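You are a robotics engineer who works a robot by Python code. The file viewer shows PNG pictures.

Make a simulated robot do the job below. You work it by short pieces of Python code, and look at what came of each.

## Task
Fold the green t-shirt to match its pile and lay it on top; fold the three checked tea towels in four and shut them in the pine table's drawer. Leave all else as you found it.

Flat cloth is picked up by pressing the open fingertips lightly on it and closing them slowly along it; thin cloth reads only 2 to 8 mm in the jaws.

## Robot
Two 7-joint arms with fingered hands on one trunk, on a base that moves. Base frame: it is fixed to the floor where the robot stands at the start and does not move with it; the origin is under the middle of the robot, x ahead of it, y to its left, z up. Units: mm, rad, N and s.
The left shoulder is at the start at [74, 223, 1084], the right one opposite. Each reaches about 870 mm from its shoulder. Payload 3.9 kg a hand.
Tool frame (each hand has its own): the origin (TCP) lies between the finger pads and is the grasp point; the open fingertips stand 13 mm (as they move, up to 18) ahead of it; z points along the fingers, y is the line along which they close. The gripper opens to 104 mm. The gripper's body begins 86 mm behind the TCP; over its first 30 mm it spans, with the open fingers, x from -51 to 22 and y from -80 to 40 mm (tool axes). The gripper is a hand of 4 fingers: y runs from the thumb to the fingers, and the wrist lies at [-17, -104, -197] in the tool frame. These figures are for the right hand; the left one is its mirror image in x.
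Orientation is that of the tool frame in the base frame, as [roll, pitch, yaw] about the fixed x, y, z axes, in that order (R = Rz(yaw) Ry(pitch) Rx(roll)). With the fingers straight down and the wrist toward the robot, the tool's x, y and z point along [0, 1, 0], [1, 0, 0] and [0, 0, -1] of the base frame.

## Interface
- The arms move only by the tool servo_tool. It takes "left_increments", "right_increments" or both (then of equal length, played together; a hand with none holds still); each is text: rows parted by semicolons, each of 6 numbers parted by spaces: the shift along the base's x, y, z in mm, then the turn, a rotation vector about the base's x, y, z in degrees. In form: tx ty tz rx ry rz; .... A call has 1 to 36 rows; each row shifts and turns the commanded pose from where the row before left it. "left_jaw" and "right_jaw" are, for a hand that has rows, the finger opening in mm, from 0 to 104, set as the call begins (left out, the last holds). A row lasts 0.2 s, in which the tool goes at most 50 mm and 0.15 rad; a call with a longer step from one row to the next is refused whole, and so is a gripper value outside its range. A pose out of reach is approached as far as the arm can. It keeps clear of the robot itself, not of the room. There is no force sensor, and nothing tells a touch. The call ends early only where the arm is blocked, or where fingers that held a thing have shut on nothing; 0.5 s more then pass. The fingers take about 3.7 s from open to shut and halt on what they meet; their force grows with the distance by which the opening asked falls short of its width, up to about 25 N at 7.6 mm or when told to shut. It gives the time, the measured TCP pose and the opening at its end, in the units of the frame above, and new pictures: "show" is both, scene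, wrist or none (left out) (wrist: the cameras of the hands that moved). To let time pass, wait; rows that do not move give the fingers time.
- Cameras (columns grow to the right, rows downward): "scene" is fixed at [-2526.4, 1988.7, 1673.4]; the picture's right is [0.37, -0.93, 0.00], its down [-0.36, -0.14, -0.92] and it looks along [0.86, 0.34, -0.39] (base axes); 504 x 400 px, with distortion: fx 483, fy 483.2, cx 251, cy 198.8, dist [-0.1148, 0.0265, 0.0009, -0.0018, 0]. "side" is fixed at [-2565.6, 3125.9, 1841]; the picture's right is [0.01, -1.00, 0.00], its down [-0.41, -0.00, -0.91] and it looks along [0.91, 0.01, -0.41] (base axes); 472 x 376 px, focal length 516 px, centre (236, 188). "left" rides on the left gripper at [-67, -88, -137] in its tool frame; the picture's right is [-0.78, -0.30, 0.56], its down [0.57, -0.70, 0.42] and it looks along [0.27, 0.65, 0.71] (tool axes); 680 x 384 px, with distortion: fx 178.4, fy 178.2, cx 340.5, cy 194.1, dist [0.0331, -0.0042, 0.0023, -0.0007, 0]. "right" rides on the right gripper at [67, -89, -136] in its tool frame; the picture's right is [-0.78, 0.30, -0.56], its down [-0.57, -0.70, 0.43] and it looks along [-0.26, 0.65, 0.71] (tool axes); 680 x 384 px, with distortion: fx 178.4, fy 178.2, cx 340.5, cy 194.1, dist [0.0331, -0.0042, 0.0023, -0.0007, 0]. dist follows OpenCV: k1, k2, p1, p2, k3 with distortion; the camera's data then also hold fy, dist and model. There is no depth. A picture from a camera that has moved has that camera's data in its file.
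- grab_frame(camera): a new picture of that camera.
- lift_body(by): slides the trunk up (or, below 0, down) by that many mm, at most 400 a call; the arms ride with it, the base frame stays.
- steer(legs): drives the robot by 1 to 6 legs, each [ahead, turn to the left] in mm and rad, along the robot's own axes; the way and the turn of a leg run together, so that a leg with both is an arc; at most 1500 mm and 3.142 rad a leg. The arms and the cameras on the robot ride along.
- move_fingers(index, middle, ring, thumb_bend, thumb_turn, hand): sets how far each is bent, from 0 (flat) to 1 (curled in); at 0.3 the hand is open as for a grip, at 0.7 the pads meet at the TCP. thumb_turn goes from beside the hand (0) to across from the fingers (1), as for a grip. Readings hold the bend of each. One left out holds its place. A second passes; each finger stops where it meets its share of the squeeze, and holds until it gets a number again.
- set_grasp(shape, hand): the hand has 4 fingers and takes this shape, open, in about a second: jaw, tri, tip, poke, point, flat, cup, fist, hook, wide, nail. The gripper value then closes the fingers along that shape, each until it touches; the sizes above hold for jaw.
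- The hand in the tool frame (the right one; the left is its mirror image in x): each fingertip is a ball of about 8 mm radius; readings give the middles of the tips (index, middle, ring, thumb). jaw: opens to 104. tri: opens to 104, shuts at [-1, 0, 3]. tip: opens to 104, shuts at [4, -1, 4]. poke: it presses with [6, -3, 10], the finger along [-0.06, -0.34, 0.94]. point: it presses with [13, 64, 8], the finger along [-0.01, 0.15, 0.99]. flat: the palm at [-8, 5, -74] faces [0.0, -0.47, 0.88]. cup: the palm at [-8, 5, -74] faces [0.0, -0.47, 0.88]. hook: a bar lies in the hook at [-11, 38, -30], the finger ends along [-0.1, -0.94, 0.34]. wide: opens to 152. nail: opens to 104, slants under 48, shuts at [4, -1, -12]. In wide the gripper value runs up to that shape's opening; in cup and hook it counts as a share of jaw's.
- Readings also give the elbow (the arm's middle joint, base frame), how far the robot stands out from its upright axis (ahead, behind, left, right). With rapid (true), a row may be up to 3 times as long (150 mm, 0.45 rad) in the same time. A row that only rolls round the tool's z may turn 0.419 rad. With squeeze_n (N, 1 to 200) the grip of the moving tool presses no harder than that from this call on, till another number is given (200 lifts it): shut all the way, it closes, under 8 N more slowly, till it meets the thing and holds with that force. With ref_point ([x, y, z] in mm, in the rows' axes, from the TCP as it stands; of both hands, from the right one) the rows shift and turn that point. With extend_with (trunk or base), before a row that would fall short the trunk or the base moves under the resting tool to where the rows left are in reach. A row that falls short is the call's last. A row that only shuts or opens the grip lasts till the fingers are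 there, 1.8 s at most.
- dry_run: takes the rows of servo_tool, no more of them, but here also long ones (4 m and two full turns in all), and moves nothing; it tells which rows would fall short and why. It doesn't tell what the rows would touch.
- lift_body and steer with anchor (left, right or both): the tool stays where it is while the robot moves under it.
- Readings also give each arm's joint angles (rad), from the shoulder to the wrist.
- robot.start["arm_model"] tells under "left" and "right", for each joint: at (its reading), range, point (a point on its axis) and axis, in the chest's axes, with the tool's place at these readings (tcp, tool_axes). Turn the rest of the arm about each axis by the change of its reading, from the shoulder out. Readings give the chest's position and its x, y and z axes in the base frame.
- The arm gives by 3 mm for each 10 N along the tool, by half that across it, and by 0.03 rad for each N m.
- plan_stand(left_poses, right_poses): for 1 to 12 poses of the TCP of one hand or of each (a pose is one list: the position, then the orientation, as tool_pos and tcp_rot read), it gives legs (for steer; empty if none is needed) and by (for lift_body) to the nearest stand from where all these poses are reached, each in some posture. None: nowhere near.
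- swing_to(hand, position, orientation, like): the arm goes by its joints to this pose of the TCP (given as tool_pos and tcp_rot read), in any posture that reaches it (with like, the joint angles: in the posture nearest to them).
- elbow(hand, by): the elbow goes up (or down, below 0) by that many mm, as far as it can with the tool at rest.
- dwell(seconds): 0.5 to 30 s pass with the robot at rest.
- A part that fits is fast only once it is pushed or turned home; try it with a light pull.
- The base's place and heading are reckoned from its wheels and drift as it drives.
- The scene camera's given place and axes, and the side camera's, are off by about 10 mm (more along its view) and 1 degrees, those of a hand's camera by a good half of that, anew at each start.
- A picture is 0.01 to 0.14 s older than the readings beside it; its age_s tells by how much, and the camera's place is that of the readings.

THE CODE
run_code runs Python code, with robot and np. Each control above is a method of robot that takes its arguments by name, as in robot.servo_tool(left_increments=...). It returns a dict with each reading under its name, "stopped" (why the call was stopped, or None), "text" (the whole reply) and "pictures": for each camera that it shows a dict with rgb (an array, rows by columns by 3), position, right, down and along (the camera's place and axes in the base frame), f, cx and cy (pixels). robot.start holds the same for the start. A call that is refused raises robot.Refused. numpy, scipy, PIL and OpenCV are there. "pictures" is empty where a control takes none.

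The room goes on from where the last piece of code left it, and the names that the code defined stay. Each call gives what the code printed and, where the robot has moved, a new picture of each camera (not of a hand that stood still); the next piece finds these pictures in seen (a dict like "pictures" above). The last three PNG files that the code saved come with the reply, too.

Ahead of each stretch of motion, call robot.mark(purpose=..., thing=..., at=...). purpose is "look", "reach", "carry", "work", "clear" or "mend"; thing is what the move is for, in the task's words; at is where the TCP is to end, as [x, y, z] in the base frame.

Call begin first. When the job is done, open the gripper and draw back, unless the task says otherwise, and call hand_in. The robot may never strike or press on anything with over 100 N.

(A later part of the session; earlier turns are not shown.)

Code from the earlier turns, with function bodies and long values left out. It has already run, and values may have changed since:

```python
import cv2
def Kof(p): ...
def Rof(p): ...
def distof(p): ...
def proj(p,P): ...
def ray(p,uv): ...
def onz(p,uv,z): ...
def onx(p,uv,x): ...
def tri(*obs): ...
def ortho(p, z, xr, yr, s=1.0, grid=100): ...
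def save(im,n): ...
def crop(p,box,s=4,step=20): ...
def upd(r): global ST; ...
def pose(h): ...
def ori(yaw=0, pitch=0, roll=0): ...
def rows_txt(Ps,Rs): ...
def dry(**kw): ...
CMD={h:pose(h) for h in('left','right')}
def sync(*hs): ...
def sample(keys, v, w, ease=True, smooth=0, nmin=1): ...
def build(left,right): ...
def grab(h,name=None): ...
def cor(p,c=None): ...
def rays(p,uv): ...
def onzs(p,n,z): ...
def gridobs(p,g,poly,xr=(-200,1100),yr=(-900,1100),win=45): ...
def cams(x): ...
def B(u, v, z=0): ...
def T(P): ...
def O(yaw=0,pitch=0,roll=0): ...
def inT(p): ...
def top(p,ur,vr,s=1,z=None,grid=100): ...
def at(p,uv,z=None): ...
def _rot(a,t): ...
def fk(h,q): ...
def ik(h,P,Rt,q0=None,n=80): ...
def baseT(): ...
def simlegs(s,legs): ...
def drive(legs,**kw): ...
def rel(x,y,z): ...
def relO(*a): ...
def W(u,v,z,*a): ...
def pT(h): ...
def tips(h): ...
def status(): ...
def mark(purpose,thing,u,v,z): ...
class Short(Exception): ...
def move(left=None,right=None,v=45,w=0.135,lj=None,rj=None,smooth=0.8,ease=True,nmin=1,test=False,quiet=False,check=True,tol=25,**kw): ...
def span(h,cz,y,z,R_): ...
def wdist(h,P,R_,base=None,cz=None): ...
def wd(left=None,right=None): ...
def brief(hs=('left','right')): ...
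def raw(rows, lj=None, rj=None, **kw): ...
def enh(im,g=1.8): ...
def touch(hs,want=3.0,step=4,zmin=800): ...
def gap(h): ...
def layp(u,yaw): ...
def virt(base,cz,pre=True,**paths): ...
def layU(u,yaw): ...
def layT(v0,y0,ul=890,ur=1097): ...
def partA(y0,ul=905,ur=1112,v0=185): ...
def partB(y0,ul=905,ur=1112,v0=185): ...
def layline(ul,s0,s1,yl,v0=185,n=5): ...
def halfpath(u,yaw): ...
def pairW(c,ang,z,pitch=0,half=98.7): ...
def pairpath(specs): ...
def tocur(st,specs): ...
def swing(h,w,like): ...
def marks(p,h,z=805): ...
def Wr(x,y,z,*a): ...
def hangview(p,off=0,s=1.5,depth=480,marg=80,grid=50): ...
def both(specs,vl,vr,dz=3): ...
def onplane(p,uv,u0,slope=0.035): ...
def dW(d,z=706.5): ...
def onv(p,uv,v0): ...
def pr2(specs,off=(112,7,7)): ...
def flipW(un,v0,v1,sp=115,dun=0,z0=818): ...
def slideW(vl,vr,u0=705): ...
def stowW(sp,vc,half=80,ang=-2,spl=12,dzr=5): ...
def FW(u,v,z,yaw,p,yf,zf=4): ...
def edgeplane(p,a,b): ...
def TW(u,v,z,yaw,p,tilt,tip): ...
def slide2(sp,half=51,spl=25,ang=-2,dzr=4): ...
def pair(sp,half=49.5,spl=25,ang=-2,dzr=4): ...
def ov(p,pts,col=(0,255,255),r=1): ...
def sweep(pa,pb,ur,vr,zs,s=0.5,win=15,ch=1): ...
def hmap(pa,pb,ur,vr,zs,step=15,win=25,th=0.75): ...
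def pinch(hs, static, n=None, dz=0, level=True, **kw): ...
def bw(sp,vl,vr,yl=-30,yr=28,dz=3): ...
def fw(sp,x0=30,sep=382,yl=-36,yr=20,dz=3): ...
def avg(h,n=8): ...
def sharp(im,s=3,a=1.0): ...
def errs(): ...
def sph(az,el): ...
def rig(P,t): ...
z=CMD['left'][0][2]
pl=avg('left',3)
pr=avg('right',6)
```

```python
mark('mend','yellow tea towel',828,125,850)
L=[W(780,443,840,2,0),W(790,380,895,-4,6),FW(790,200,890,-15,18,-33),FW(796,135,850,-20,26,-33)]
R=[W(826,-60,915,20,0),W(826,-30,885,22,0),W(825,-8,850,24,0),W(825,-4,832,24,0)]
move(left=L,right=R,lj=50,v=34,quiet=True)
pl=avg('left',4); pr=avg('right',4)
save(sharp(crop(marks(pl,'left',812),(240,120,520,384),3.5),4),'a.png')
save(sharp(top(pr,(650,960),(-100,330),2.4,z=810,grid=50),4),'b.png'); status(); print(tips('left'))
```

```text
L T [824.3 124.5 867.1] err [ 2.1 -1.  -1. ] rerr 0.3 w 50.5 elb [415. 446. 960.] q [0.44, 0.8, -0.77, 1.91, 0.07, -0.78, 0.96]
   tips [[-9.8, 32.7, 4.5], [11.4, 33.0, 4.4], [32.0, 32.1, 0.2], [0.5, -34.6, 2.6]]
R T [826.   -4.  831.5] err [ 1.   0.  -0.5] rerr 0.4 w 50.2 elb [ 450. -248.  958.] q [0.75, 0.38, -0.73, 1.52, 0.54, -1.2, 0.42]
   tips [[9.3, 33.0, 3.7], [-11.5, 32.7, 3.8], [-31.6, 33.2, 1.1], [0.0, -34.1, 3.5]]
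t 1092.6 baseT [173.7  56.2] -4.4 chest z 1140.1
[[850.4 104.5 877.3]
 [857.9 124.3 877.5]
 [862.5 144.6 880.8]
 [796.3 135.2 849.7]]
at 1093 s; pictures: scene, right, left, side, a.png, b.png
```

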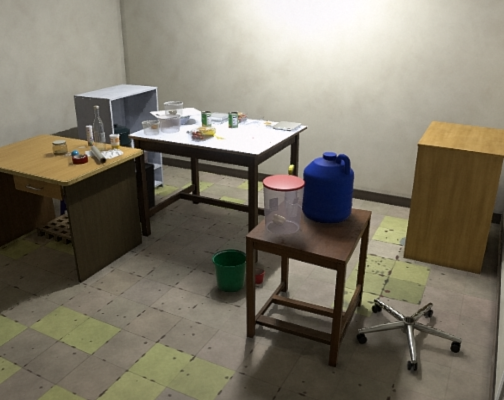

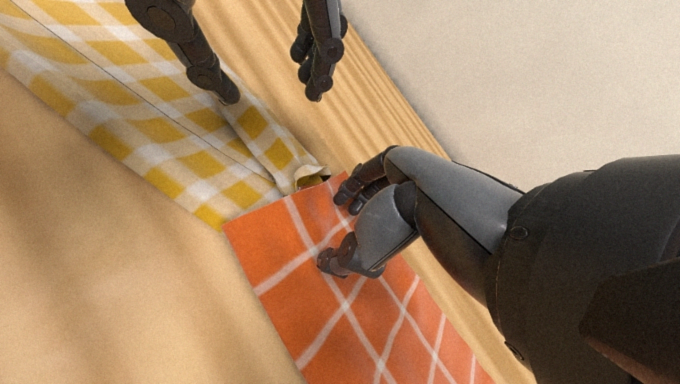

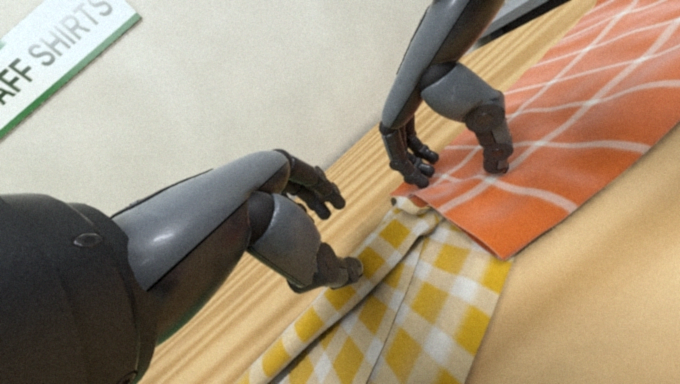

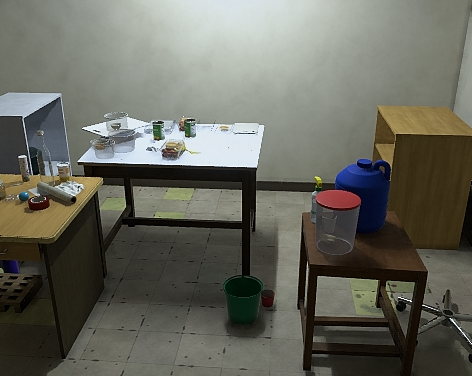

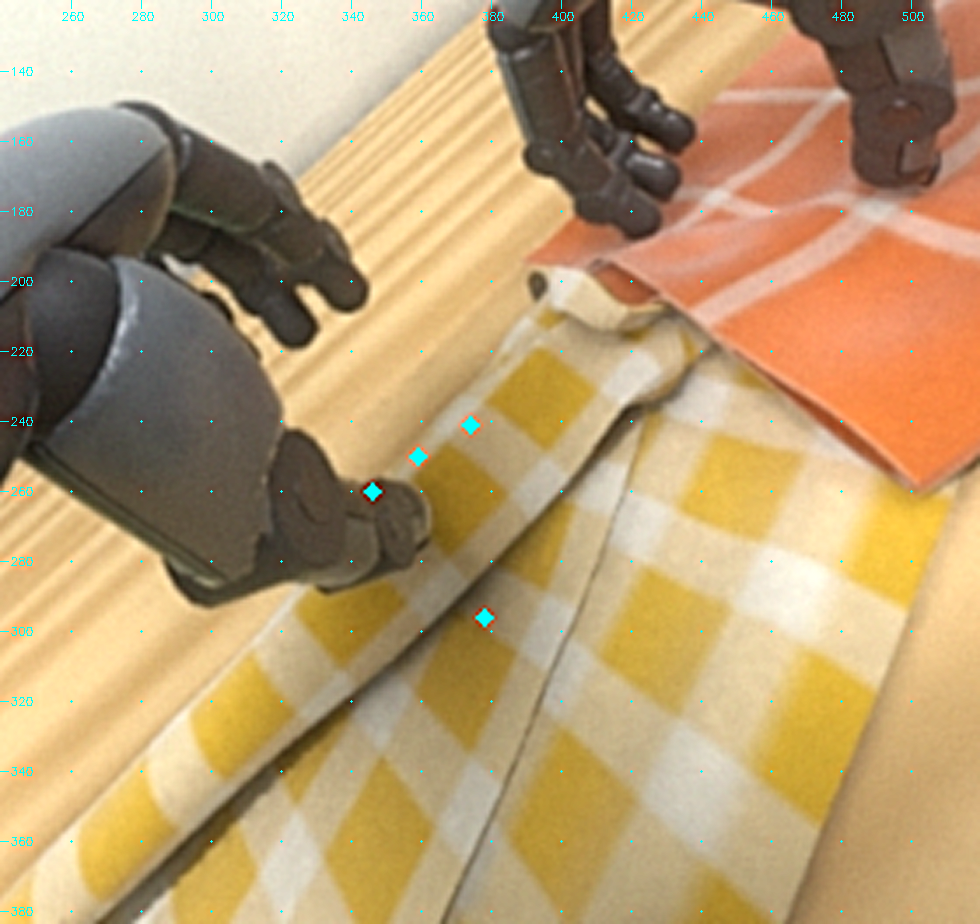

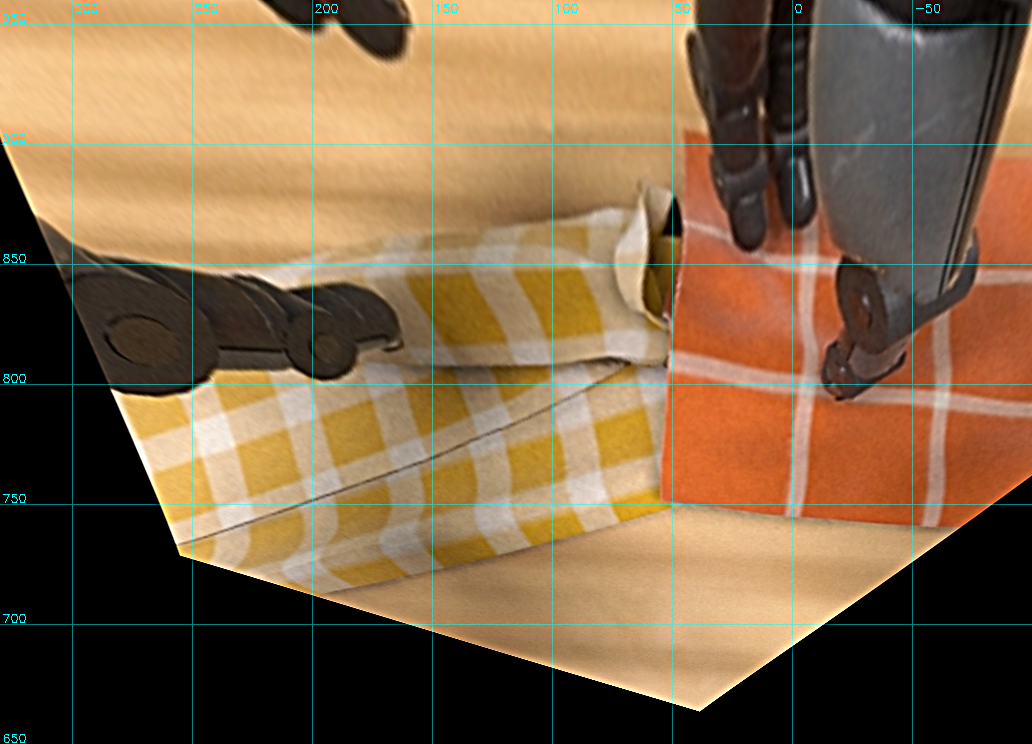

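```python
mark('mend','yellow tea towel',730,112,830)
move(left=[FW(789,128,830,-20,26,-33),FW(789,128,816,-20,26,-33)],right=[W(825,-6,826,24,0),W(825,-6,821,24,0)],v=12,quiet=True)
touch(['left','right'],want=2.6)
raw({'left':[(-5,-1,0),(-10,-2,0),(-13,-2,0),(-14,-2,0),(-14,-1,0),(-14,0,0),(-11,0,0),(-5,0,0)]})
print(errs(),tips('left')[3])
pl=avg('left',4); pr=avg('right',4)
save(sharp(crop(pl,(240,120,520,384),3.5),4),'a.png')
save(sharp(top(pr,(630,940),(-100,330),2.4,z=810,grid=50),4),'b.png')
```

```text
L cmd z 826.1 err [ 1.  -0.1  2.4] rot [-0.1  0.2 -0.1] w 49.9 tips [[-9.8, 32.7, 4.5], [11.4, 33.0, 4.4], [32.0, 32.1, 0.2], [0.0, -33.1, 3.4]] [0.51, 0.51, 0.51, 0.5, 1.0]
R cmd z 817.0 err [1.4 0.3 3.6] rot [-0.  -0.4 -0.3] w 49.6 tips [[10.1, 32.1, 3.6], [-11.5, 32.7, 3.8], [-31.6, 33.2, 1.1], [0.0, -34.1, 3.5]] [0.51, 0.51, 0.51, 0.5, 1.0]
{'left': array([ 1.8, -0.7,  2.6]), 'right': array([1. , 0.2, 3.6])} [704.5 119.5 811.1]
at 1097 s; pictures: scene, right, left, side, a.png, b.png
```

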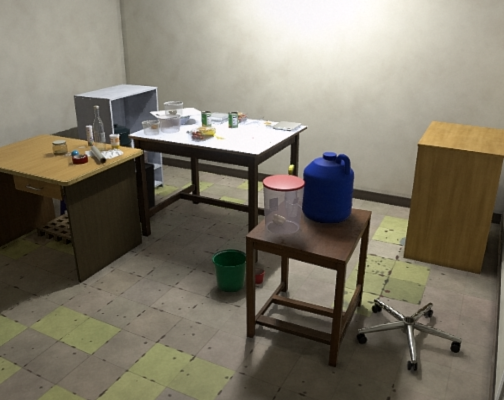

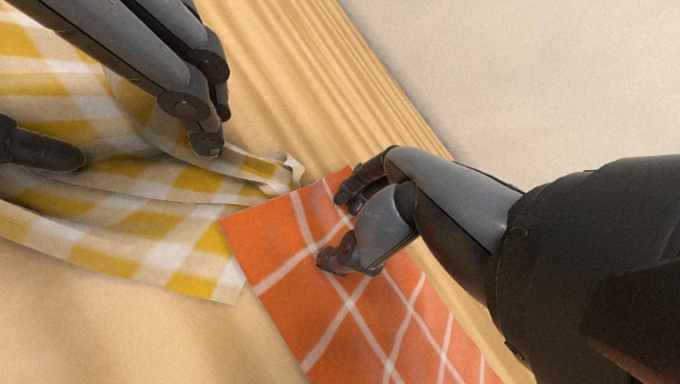

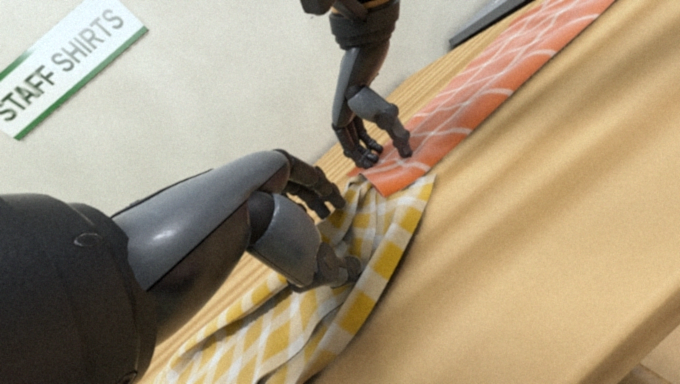

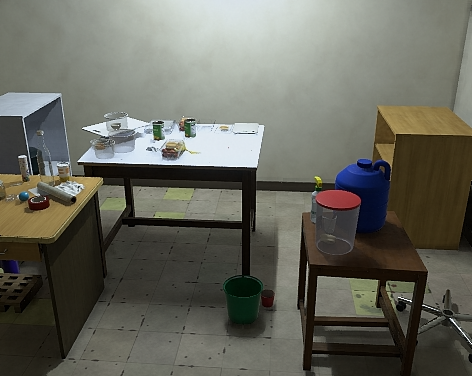

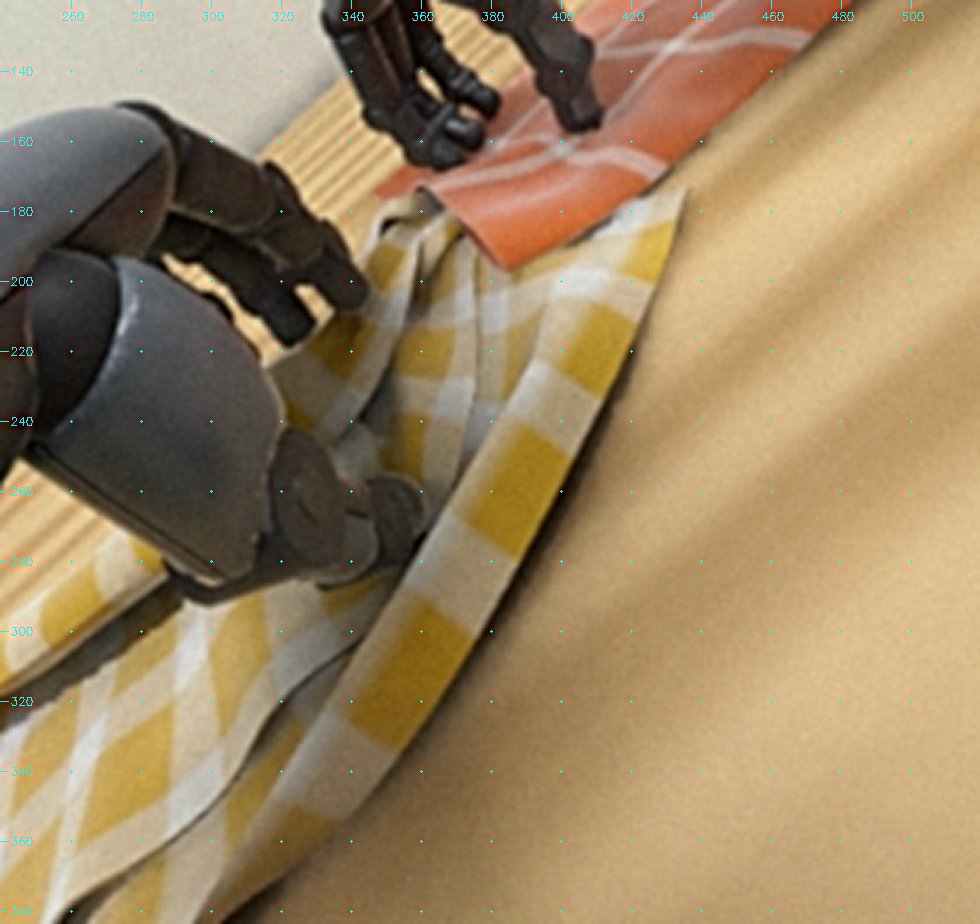

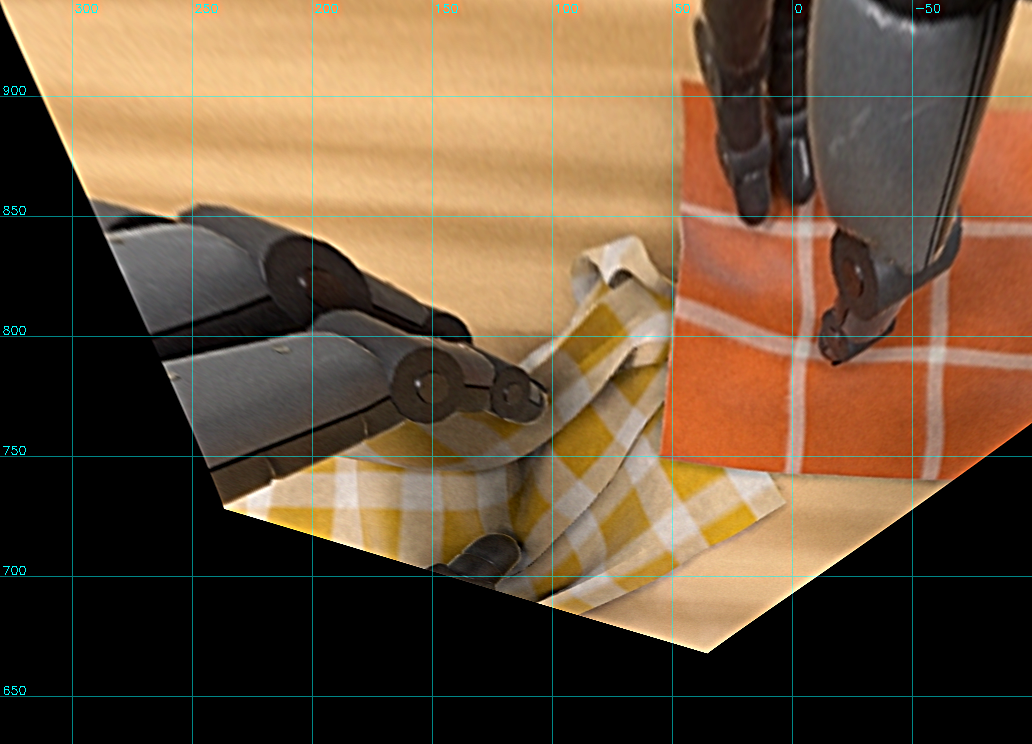

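```python
mark('mend','yellow tea towel corner',795,62,865)
move(left=[FW(705,119,826,-20,27,-33),FW(730,100,845,-26,30,-40),FW(762,74,838,-32,32,-43)],lj=70,v=16,quiet=True)
pl=avg('left',4); pr=avg('right',4)
save(sharp(crop(marks(pl,'left',810),(280,150,500,384),4),4),'a.png')
save(sharp(top(pr,(630,940),(-100,330),2.4,z=810,grid=50),4),'b.png'); print(tips('left'))
```

```text
[[819.5  26.2 883.4]
 [830.5  44.6 882.7]
 [841.1  63.6 886.6]
 [763.   74.7 838.5]]
at 1100 s; pictures: scene, left, side, a.png, b.png
```

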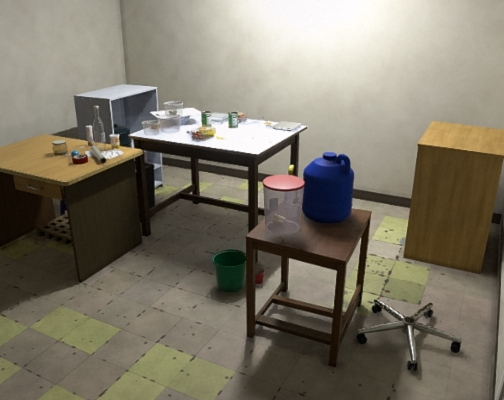

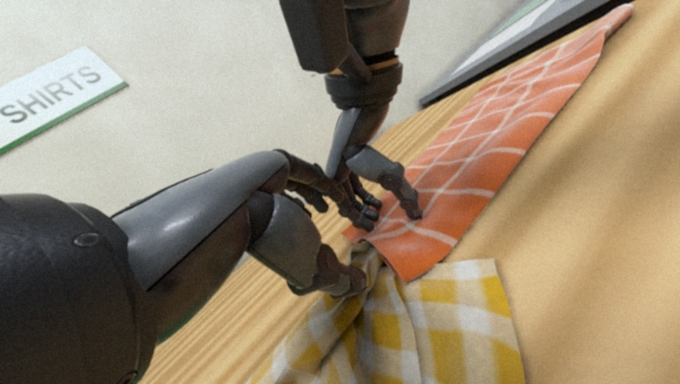

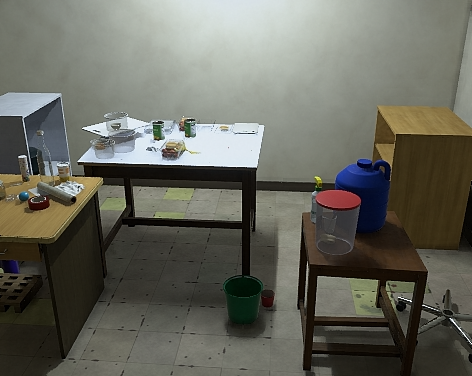

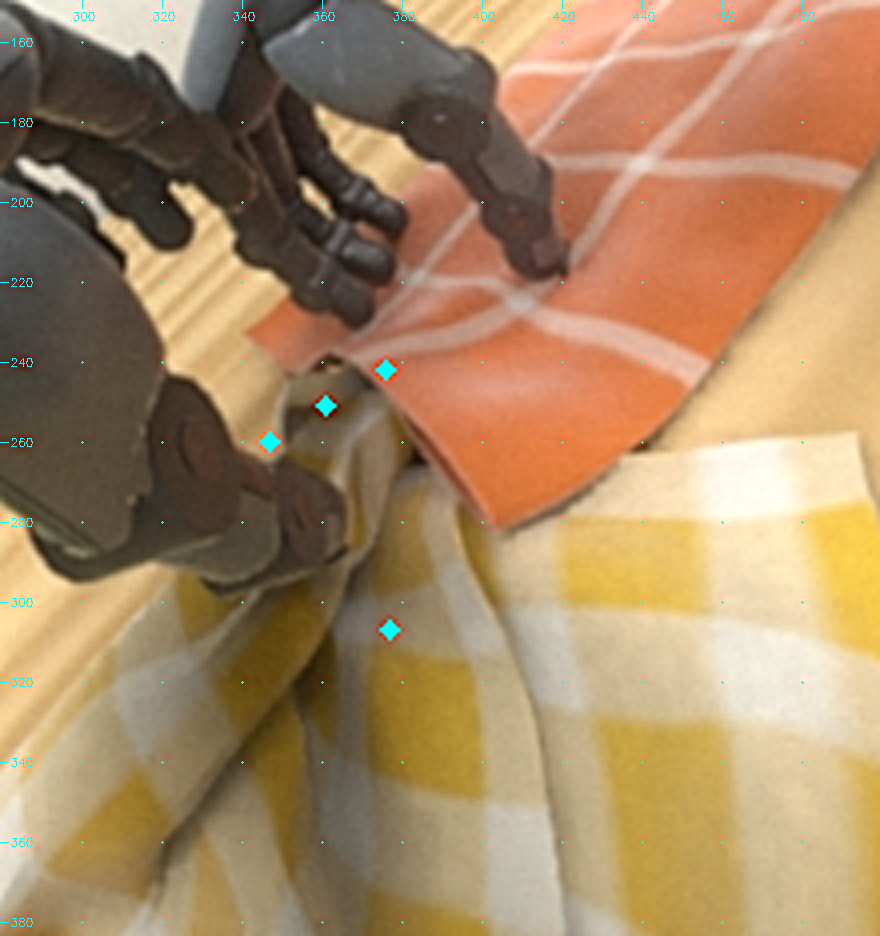

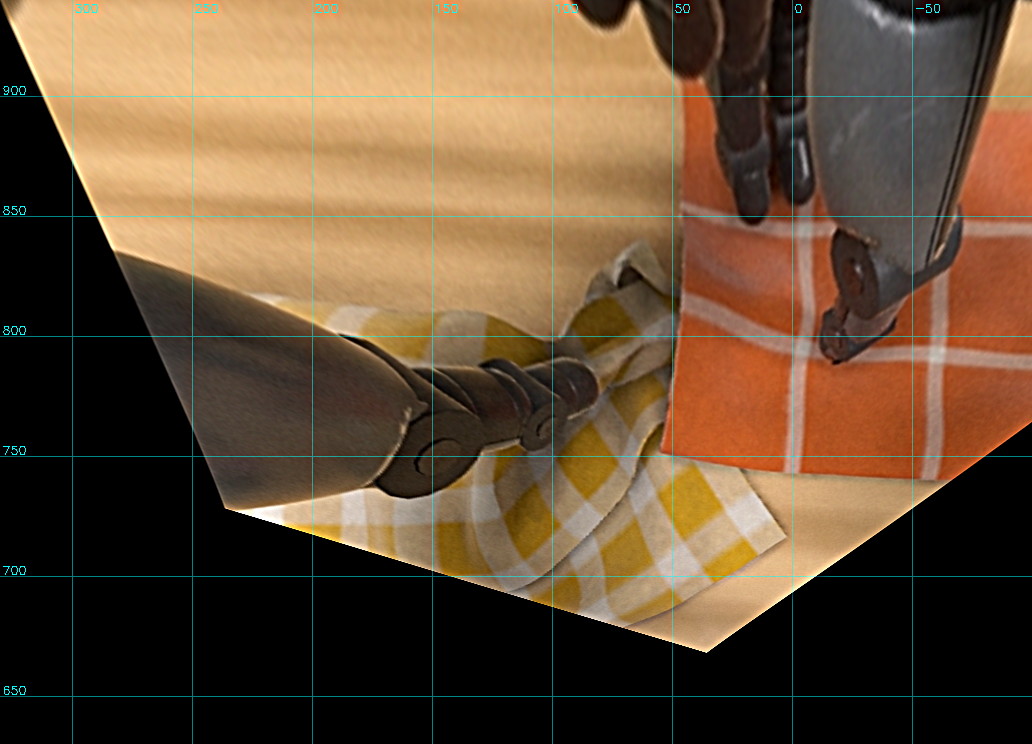

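```python
mark('mend','yellow tea towel corner',735,95,838)
move(left=[FW(758,71,826,-20,32,-43),FW(758,71,816,-18,32,-43)],v=10,quiet=True)
touch(['left'],want=2.6)
raw({'left':[(-4,2,0),(-8,5,0),(-11,7,0),(-12,7,0),(-12,6,0),(-10,4,0),(-5,2,0)]})
print(errs(),tips('left')[3])
pl=avg('left',4); pr=avg('right',4)
save(sharp(crop(pl,(240,120,520,384),3.5),4),'a.png')
save(sharp(top(pr,(630,940),(-100,330),2.4,z=810,grid=50),4),'b.png')
```

```text
L cmd z 834.2 err [ 1.  -0.6  2.5] rot [-0.1  0.1 -0.1] w 69.3 tips [[-10.6, 42.4, 3.8], [10.9, 41.7, 4.1], [32.6, 42.9, 0.1], [0.3, -42.9, 3.0]] [0.43, 0.43, 0.43, 0.44, 0.99]
{'left': array([ 2.2, -2. ,  2.7]), 'right': array([1.2, 0.7, 3.6])} [698.  102.4 811.5]
at 1104 s; pictures: scene, left, side, a.png, b.png
```

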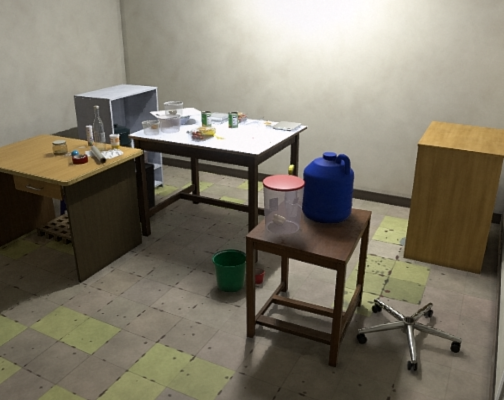

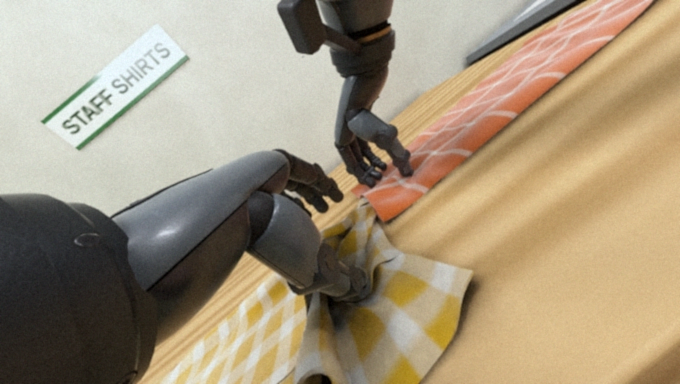

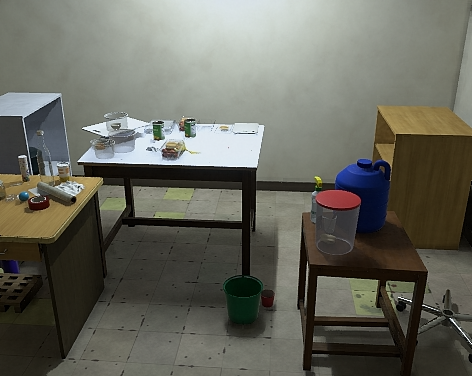

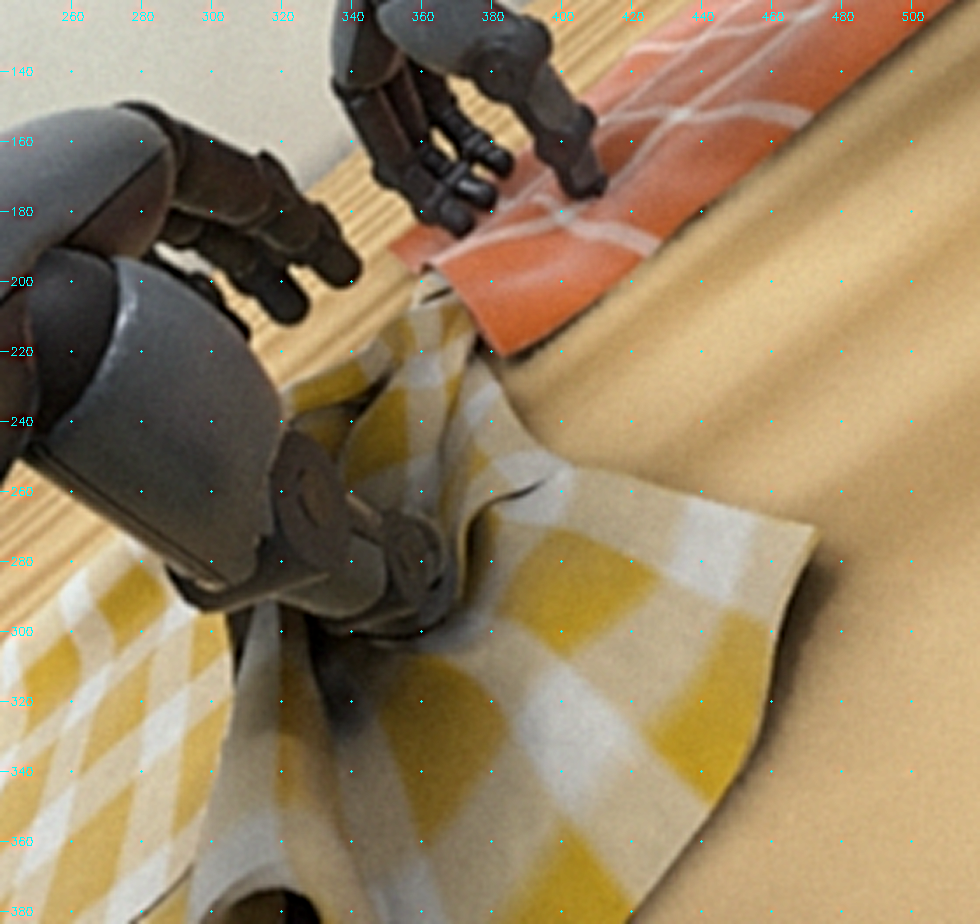

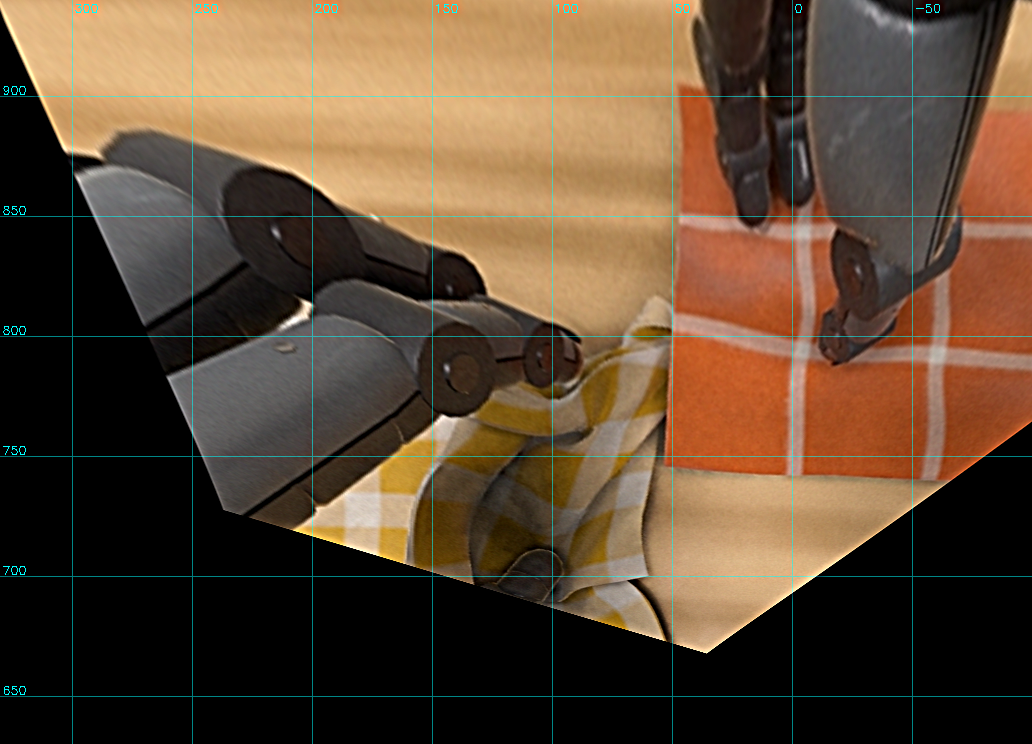

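```python
mark('mend','yellow tea towel',760,260,960)
L=[FW(698,102,835,-18,30,-43),W(745,130,900,-14,18),W(760,230,965,-8,4),W(765,270,975,-5,0)]
R=[W(824,-6,840,24,0),W(810,0,865,20,0),W(785,30,885,14,0),W(765,50,890,10,0)]
move(left=L,right=R,v=30,rj=70,quiet=True)
pl=avg('left',5); pr=avg('right',5)
save(sharp(top(pl,(600,930),(-60,540),2.2,z=810,grid=50),4),'a.png')
save(sharp(top(pr,(600,930),(-60,540),2.2,z=810,grid=50),4),'b.png'); status()
```

```text
L T [766.9 270.  974.1] err [ 1.9  0.  -0.9] rerr 0.1 w 71.9 elb [ 416.  488. 1013.] q [0.47, 0.99, -0.29, 2.14, 0.78, -1.54, 0.74]
   tips [[-10.6, 42.4, 3.8], [10.9, 41.7, 4.1], [32.6, 42.9, 0.1], [1.0, -43.9, 2.8]]
R T [766.4  49.8 889.7] err [ 1.4 -0.2 -0.3] rerr 0.3 w 67.6 elb [ 451. -222.  950.] q [0.75, 0.29, -0.79, 1.76, 0.31, -1.53, 0.81]
   tips [[10.0, 43.1, 3.7], [-10.3, 43.3, 3.6], [-32.1, 43.5, -0.2], [0.1, -43.4, 1.3]]
t 1106.9 baseT [173.7  56.2] -4.4 chest z 1140.1
at 1107 s; pictures: scene, right, left, side, a.png, b.png
```

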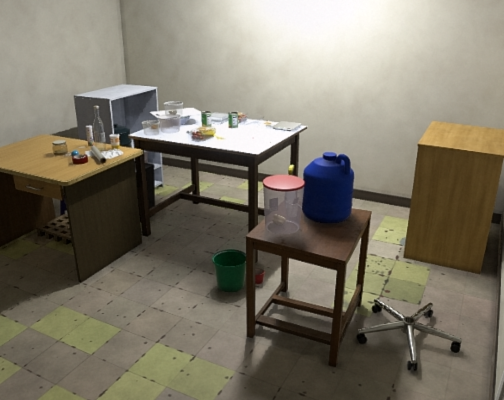

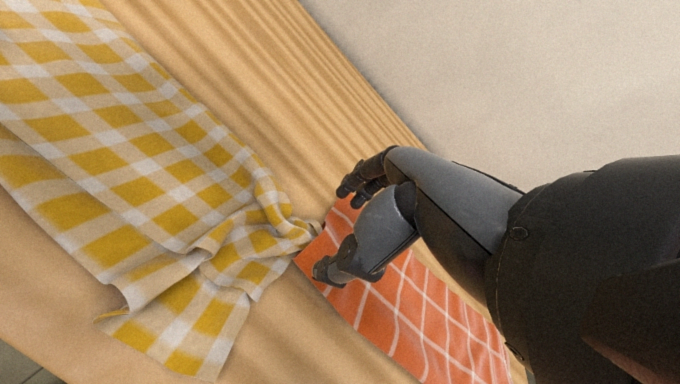

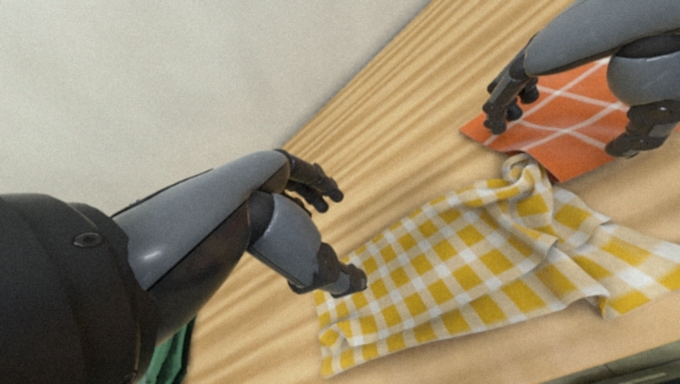

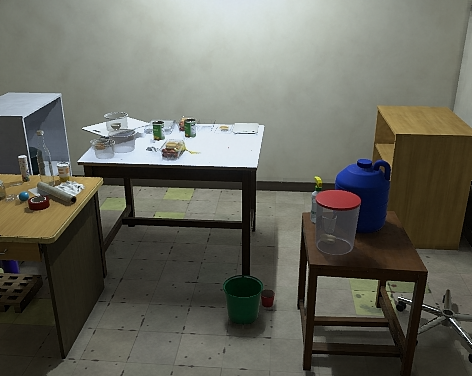

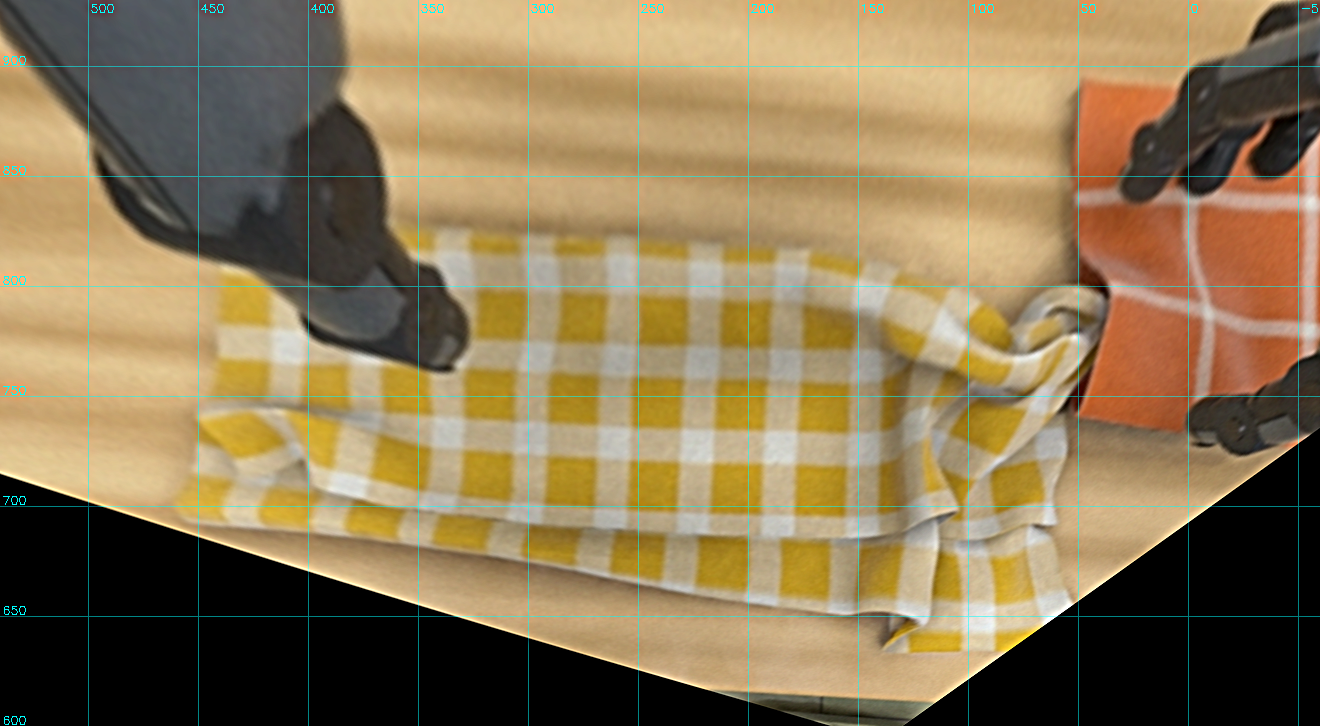

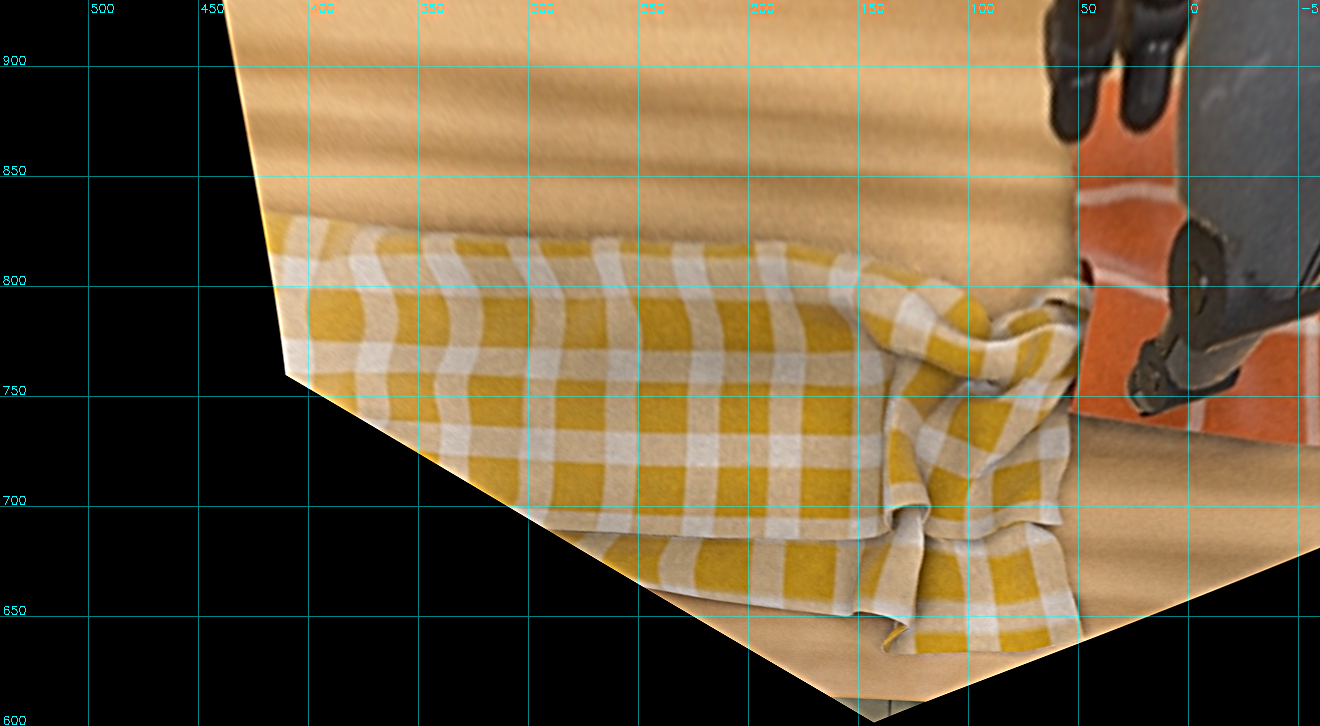

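```python
mark('mend','yellow tea towel',778,470,814)
L=[W(772,360,910,-4,0),W(778,405,850,-3,0),W(778,408,820,-3,0)]
R=[W(755,55,870,-8,0),W(746,58,845,-22,0),W(746,58,826,-24,0)]
move(left=L,right=R,lj=50,v=28,quiet=True)
touch(['left','right'],want=2.8)
raw({'left':[(0,5,0),(0,9,0),(0,12,0),(0,12,0),(0,12,0),(0,9,0),(0,5,0)]})
print(errs())
pl=avg('left',4); pr=avg('right',4)
save(sharp(crop(pl,(240,120,520,384),3.5),4),'a.png')
save(sharp(top(pr,(600,930),(-60,540),2.2,z=810,grid=50),4),'b.png')
```

```text
L cmd z 812.0 err [ 2.3 -0.4  3.8] rot [-0.3 -0.5 -0.2] w 49.3 tips [[-10.1, 32.5, 4.7], [10.8, 32.1, 3.3], [32.1, 32.7, 0.2], [-0.6, -34.3, 2.7]] [0.51, 0.51, 0.51, 0.51, 1.0]
R cmd z 822.0 err [ 0.7 -0.1  2.6] rot [-0.1 -0.7  0.1] w 68.7 tips [[10.0, 43.1, 3.7], [-11.3, 43.5, 3.1], [-32.1, 43.5, -0.2], [0.1, -43.4, 1.3]] [0.43, 0.43, 0.43, 0.45, 0.99]
{'left': array([ 3.1, -3. ,  4.3]), 'right': array([ 0.5, -0.5,  1. ])}
at 1113 s; pictures: scene, right, left, side, a.png, b.png
```

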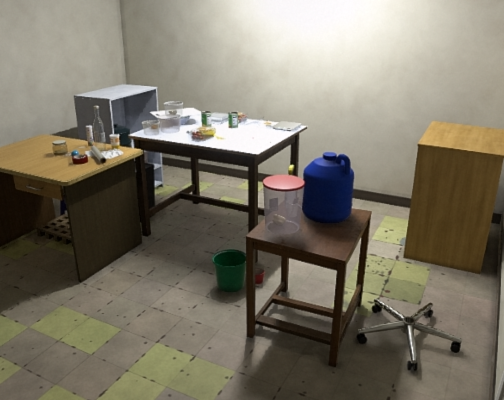

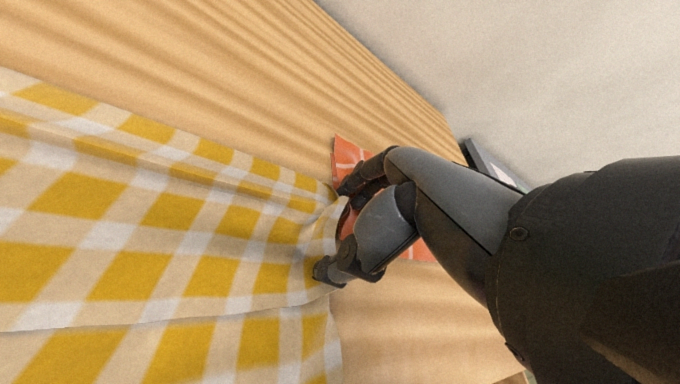

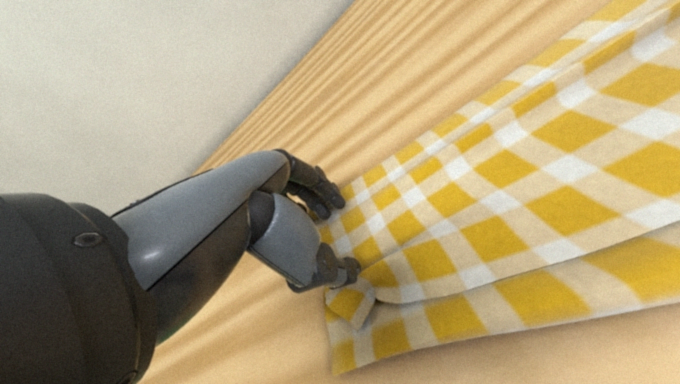

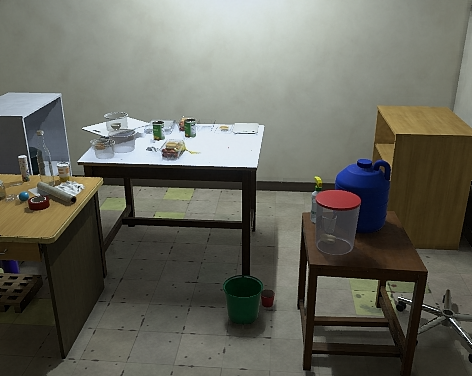

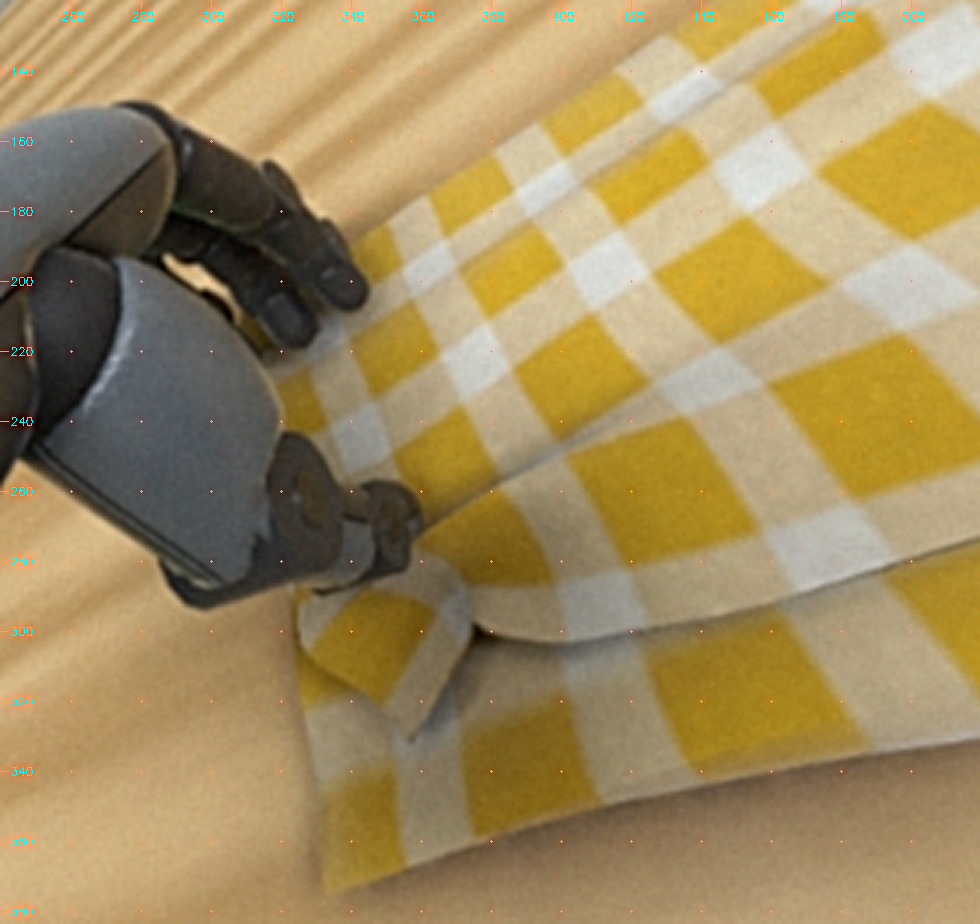

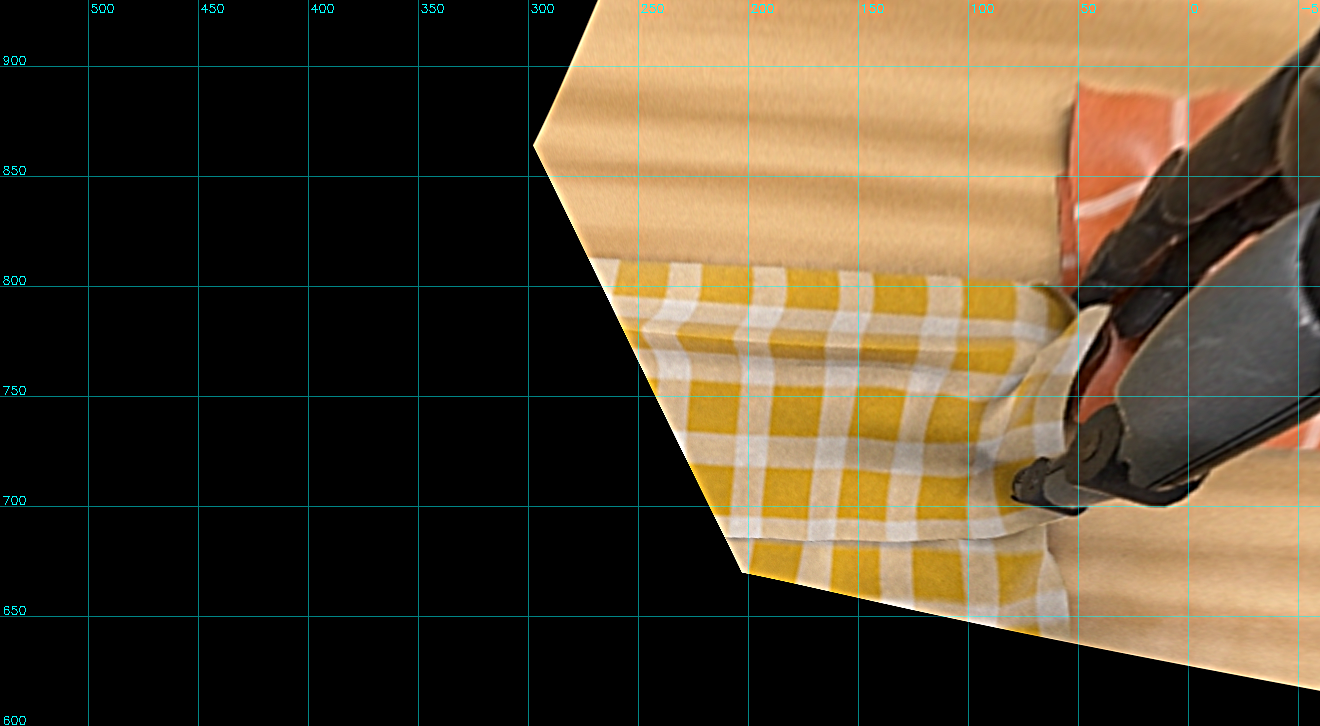

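```python
print([at(pl,uv,815) for uv in [(357,331),(345,305),(326,303),(375,299)]], at(pl,(333,375),806))
X=at(pl,(350,313),815); print(X)
mark('mend','yellow tea towel corner',X[0]+25,X[1]+20,830)
move(left=[W(779,470,832,-3,2),FW(X[0]+3,X[1],840,-12,18,-33),FW(X[0]+1,X[1],830,-14,20,-33)],v=14,quiet=True)
pl=avg('left',4)
save(sharp(crop(marks(pl,'left',813),(280,190,460,384),5),4),'a.png'); print(tips('left'))
```

```text
[array([712.1, 482.7, 815. ]), array([729.1, 485.5, 815. ]), array([737.5, 501.3, 815. ]), array([722.5, 461.5, 815. ])] [698.8 516.6 806. ]
[723.1 483.5 815. ]
[[784.2 458.7 852.1]
 [788.4 479.7 851.3]
 [793.1 499.9 855.5]
 [726.4 483.2 829.8]]
at 1114 s; pictures: scene, left, side, a.png
```

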